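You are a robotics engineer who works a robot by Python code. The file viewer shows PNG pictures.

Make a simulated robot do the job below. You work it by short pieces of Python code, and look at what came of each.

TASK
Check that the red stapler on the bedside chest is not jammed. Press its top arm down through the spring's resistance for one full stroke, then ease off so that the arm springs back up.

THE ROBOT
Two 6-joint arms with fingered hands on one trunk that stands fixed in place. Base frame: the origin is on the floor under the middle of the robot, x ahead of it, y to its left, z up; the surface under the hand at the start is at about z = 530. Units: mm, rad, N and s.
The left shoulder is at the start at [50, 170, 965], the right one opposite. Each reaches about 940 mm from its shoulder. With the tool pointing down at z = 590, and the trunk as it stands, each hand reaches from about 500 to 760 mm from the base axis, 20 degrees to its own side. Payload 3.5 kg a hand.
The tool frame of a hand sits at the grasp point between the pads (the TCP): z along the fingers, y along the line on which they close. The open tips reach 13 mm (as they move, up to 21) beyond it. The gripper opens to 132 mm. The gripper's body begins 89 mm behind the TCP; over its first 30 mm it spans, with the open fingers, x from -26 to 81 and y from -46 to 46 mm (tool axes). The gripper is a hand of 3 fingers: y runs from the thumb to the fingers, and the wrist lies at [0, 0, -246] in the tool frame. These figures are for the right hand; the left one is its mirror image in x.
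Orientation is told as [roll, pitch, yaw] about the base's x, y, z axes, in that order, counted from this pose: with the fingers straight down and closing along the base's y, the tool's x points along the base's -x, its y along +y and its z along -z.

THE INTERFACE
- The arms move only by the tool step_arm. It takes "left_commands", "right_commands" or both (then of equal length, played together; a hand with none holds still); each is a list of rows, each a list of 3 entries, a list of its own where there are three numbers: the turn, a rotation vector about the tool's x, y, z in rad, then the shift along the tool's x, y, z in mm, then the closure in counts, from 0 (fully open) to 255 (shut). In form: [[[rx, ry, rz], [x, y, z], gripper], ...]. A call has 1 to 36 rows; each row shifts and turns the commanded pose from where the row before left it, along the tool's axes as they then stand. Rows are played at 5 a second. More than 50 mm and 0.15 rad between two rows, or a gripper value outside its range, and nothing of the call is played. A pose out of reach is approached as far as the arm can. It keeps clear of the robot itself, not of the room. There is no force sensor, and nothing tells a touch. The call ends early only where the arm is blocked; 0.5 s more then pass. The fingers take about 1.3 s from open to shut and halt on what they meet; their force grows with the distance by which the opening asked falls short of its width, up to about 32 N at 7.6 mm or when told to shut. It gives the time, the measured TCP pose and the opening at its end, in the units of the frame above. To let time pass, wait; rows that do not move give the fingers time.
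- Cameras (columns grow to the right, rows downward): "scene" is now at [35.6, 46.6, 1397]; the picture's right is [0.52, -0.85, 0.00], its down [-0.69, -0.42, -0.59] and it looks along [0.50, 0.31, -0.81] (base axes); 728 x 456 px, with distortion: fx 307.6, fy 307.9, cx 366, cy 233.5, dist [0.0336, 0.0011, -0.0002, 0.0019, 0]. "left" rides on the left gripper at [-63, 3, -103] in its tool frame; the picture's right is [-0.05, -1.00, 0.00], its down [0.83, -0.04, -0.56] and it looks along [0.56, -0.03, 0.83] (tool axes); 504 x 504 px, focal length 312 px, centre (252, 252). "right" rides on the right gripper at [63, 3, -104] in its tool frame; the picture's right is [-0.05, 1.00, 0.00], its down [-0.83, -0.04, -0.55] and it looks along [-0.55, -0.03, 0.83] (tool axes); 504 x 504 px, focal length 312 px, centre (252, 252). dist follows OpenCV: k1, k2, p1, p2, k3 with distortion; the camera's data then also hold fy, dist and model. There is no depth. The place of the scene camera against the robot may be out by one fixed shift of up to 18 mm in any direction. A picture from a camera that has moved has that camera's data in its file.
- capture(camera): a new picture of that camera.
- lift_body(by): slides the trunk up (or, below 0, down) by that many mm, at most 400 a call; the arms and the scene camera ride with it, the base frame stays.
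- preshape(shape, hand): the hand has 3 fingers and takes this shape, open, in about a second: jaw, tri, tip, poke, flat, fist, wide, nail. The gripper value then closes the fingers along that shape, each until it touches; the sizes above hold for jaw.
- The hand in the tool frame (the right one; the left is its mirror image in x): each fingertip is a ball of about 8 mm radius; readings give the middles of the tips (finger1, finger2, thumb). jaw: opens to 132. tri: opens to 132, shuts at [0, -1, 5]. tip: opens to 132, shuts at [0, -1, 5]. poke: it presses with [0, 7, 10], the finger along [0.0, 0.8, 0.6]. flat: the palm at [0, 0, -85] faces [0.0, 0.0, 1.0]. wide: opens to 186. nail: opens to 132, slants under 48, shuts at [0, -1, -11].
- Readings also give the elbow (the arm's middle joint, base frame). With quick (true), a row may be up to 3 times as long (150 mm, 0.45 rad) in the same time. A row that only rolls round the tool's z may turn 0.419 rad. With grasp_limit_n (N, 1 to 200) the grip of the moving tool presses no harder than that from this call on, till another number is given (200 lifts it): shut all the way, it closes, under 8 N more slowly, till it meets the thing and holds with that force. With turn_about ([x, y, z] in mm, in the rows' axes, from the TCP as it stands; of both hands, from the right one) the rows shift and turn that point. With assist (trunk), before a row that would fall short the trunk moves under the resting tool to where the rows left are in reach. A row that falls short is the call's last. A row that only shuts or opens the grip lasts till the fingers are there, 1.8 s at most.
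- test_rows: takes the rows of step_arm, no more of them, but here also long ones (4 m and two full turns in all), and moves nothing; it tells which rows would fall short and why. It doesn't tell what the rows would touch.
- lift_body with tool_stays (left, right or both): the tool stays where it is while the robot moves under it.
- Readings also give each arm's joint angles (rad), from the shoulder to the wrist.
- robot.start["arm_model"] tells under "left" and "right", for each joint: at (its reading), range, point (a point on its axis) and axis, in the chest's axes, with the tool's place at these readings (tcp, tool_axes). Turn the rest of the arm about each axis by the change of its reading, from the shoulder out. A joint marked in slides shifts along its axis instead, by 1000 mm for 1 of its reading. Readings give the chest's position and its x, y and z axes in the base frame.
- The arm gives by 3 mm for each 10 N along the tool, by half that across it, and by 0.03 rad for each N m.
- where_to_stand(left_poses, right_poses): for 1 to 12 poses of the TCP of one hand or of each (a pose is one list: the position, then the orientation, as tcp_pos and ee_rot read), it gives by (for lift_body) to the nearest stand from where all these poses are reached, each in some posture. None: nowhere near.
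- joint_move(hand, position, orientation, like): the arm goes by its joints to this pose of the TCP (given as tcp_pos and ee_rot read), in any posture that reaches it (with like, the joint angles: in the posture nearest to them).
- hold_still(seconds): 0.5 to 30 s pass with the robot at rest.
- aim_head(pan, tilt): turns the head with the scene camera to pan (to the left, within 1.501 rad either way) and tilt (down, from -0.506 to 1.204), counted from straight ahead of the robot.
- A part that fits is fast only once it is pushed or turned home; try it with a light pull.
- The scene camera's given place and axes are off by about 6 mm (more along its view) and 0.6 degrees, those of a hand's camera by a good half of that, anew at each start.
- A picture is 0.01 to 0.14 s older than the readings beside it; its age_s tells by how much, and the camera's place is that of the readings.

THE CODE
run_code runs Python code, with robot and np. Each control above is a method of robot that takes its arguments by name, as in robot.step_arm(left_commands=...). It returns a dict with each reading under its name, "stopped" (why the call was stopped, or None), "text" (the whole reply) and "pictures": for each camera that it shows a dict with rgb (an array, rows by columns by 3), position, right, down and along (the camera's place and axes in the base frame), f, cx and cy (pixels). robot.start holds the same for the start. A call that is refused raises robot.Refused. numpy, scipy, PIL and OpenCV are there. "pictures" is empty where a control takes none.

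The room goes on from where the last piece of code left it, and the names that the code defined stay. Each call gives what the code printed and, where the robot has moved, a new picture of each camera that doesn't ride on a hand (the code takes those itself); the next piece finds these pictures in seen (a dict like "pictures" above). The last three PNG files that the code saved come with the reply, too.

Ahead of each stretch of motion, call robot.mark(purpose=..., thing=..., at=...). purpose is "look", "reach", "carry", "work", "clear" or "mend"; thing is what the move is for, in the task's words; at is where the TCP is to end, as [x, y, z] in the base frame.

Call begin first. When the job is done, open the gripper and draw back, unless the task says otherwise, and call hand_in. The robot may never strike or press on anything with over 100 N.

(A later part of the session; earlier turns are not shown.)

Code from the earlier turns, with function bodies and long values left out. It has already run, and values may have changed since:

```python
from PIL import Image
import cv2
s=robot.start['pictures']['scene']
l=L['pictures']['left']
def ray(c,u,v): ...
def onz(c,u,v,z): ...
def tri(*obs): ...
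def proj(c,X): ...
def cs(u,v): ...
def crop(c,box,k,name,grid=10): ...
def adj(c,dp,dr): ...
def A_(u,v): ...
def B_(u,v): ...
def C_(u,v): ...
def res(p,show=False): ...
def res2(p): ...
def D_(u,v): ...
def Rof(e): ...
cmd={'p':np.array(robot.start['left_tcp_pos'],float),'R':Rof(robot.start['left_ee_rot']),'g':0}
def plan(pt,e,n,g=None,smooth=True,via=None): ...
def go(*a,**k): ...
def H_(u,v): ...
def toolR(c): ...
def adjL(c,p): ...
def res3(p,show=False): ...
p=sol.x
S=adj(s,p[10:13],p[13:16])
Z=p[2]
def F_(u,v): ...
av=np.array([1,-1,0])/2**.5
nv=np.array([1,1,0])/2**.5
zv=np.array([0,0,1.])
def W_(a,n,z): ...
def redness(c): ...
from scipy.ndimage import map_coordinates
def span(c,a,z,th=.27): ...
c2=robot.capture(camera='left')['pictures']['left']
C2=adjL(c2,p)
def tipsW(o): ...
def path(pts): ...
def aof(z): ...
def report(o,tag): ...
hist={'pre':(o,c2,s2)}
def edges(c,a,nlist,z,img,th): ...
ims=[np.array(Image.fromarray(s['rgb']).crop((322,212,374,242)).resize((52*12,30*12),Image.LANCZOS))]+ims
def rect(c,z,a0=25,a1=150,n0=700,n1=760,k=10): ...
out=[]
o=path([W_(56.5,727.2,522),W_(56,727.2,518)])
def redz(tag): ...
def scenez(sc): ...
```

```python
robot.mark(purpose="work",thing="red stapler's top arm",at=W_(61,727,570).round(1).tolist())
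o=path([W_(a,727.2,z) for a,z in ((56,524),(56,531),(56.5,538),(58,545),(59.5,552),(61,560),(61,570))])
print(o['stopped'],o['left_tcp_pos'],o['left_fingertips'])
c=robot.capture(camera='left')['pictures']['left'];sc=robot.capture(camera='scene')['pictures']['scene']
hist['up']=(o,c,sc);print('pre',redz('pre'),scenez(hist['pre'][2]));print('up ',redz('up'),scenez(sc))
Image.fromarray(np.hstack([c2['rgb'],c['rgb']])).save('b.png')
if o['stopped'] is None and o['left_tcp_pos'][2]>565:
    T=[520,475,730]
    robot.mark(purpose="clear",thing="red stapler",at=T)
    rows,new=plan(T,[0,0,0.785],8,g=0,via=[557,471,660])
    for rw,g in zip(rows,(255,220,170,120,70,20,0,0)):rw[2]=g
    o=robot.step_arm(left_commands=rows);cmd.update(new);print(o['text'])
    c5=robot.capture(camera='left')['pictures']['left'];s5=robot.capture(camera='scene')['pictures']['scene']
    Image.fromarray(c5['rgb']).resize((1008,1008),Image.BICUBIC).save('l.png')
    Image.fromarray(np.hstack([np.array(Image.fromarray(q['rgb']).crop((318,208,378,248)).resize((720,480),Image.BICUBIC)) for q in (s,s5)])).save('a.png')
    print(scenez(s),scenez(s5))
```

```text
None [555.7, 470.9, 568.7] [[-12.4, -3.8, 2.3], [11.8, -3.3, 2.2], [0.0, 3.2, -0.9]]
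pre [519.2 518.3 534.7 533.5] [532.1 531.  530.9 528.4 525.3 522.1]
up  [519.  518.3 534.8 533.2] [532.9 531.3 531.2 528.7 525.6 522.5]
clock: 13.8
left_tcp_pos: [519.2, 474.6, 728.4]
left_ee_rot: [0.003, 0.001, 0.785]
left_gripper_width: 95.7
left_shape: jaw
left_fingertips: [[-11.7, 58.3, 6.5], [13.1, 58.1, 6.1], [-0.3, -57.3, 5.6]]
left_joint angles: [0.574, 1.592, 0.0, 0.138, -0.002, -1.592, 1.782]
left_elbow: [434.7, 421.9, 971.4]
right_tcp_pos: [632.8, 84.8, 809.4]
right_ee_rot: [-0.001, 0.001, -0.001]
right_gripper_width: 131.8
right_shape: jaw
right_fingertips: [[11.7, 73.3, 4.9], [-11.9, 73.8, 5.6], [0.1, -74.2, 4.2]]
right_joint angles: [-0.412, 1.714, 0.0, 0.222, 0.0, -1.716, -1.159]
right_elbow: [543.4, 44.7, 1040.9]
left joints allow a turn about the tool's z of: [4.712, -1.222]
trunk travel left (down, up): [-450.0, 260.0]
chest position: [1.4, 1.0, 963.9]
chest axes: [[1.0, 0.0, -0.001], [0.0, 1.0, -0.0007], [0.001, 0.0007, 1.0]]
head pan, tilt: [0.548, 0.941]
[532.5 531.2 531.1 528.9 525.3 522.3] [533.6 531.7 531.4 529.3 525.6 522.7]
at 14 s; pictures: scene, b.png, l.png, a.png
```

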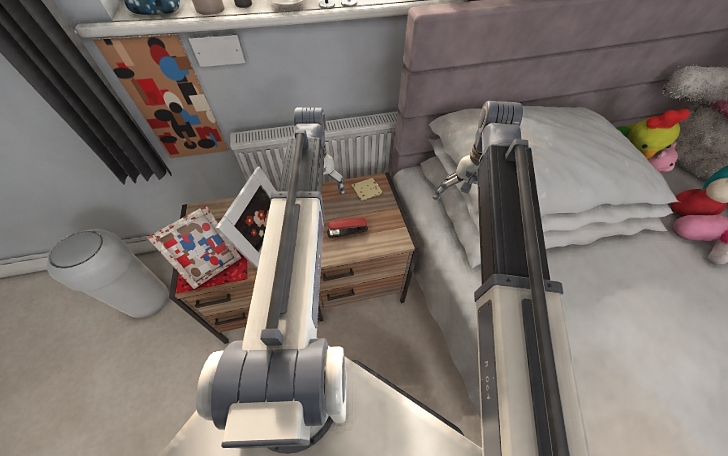

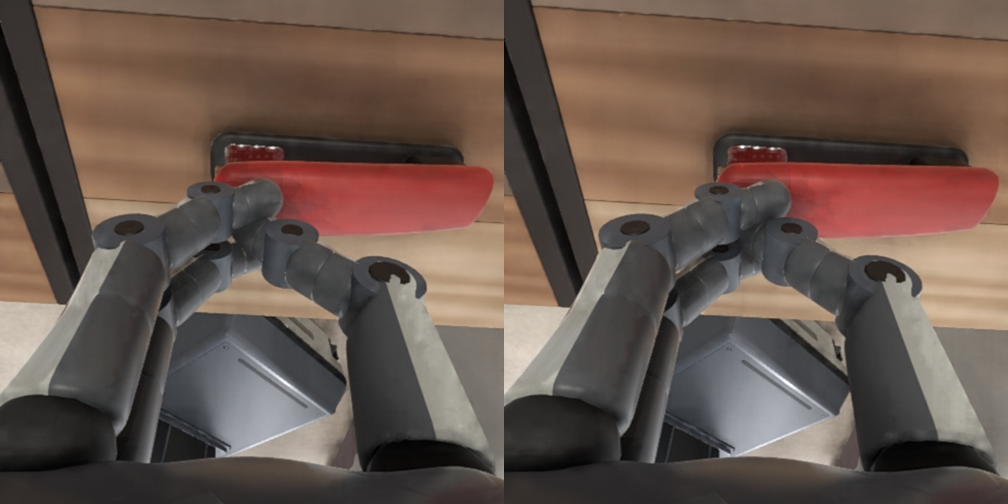

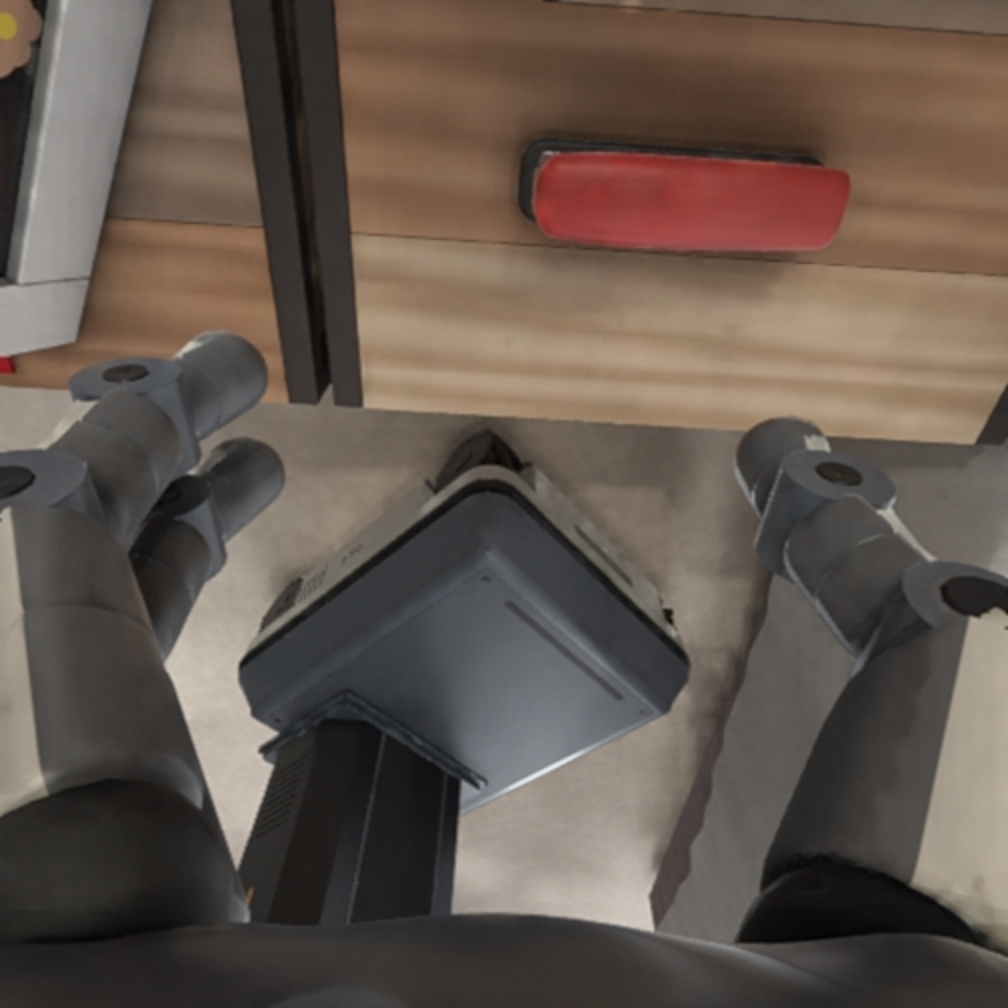

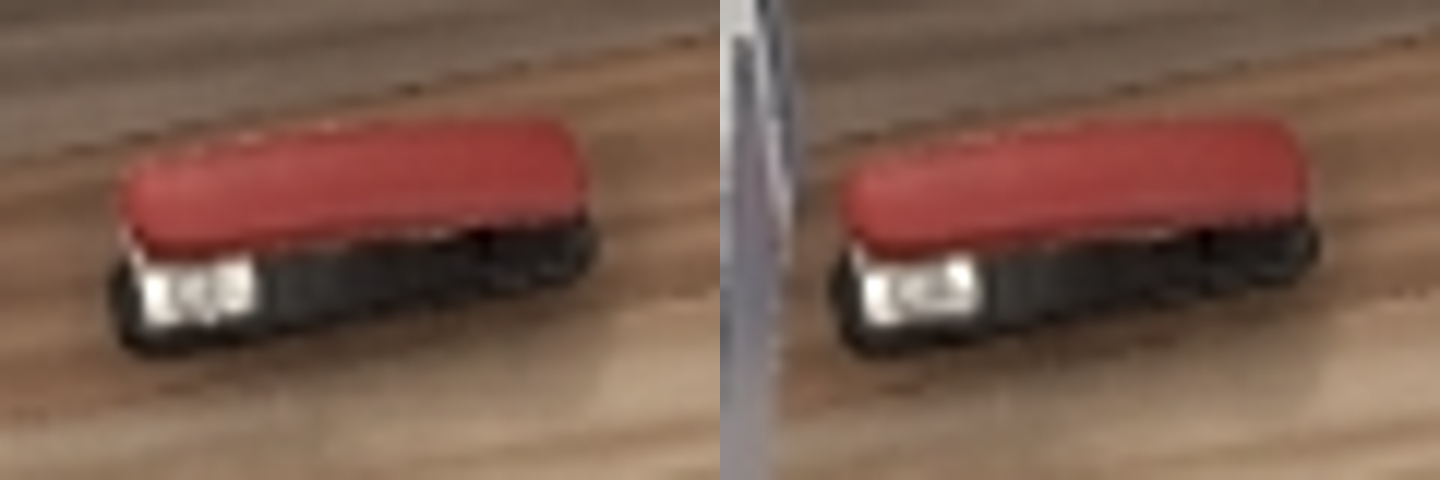

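```python
print(onz(adjL(l,p),*H_(388,332),Z+5),onz(adjL(c5,p),*H_(78,340),Z+5))
c6=robot.capture(camera='left')['pictures']['left']
Image.fromarray(np.hstack([l['rgb'],c6['rgb']])).save('l.png')
```

```text
[295.1 596.3 492.1] [299.2 596.3 492.1]
at 14 s; pictures: l.png
```

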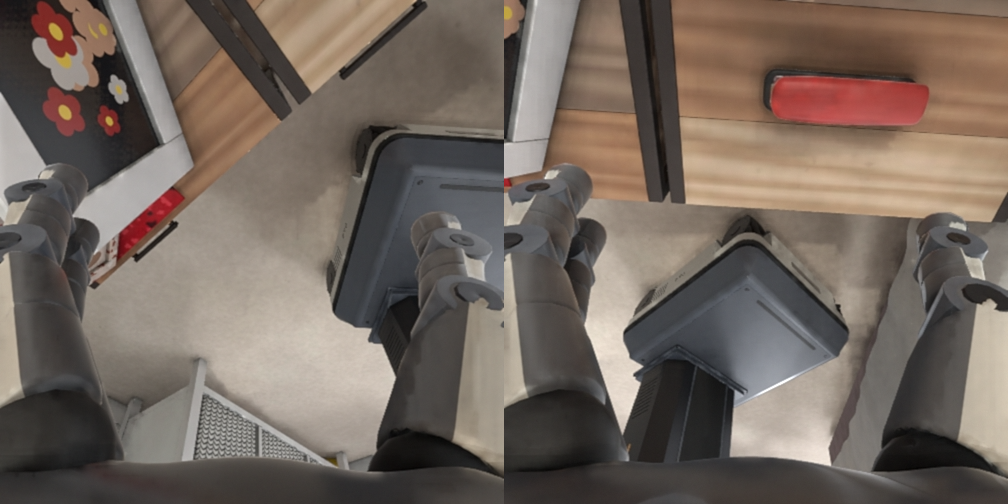

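Request:
hand_in()

```text
Handed in.
```

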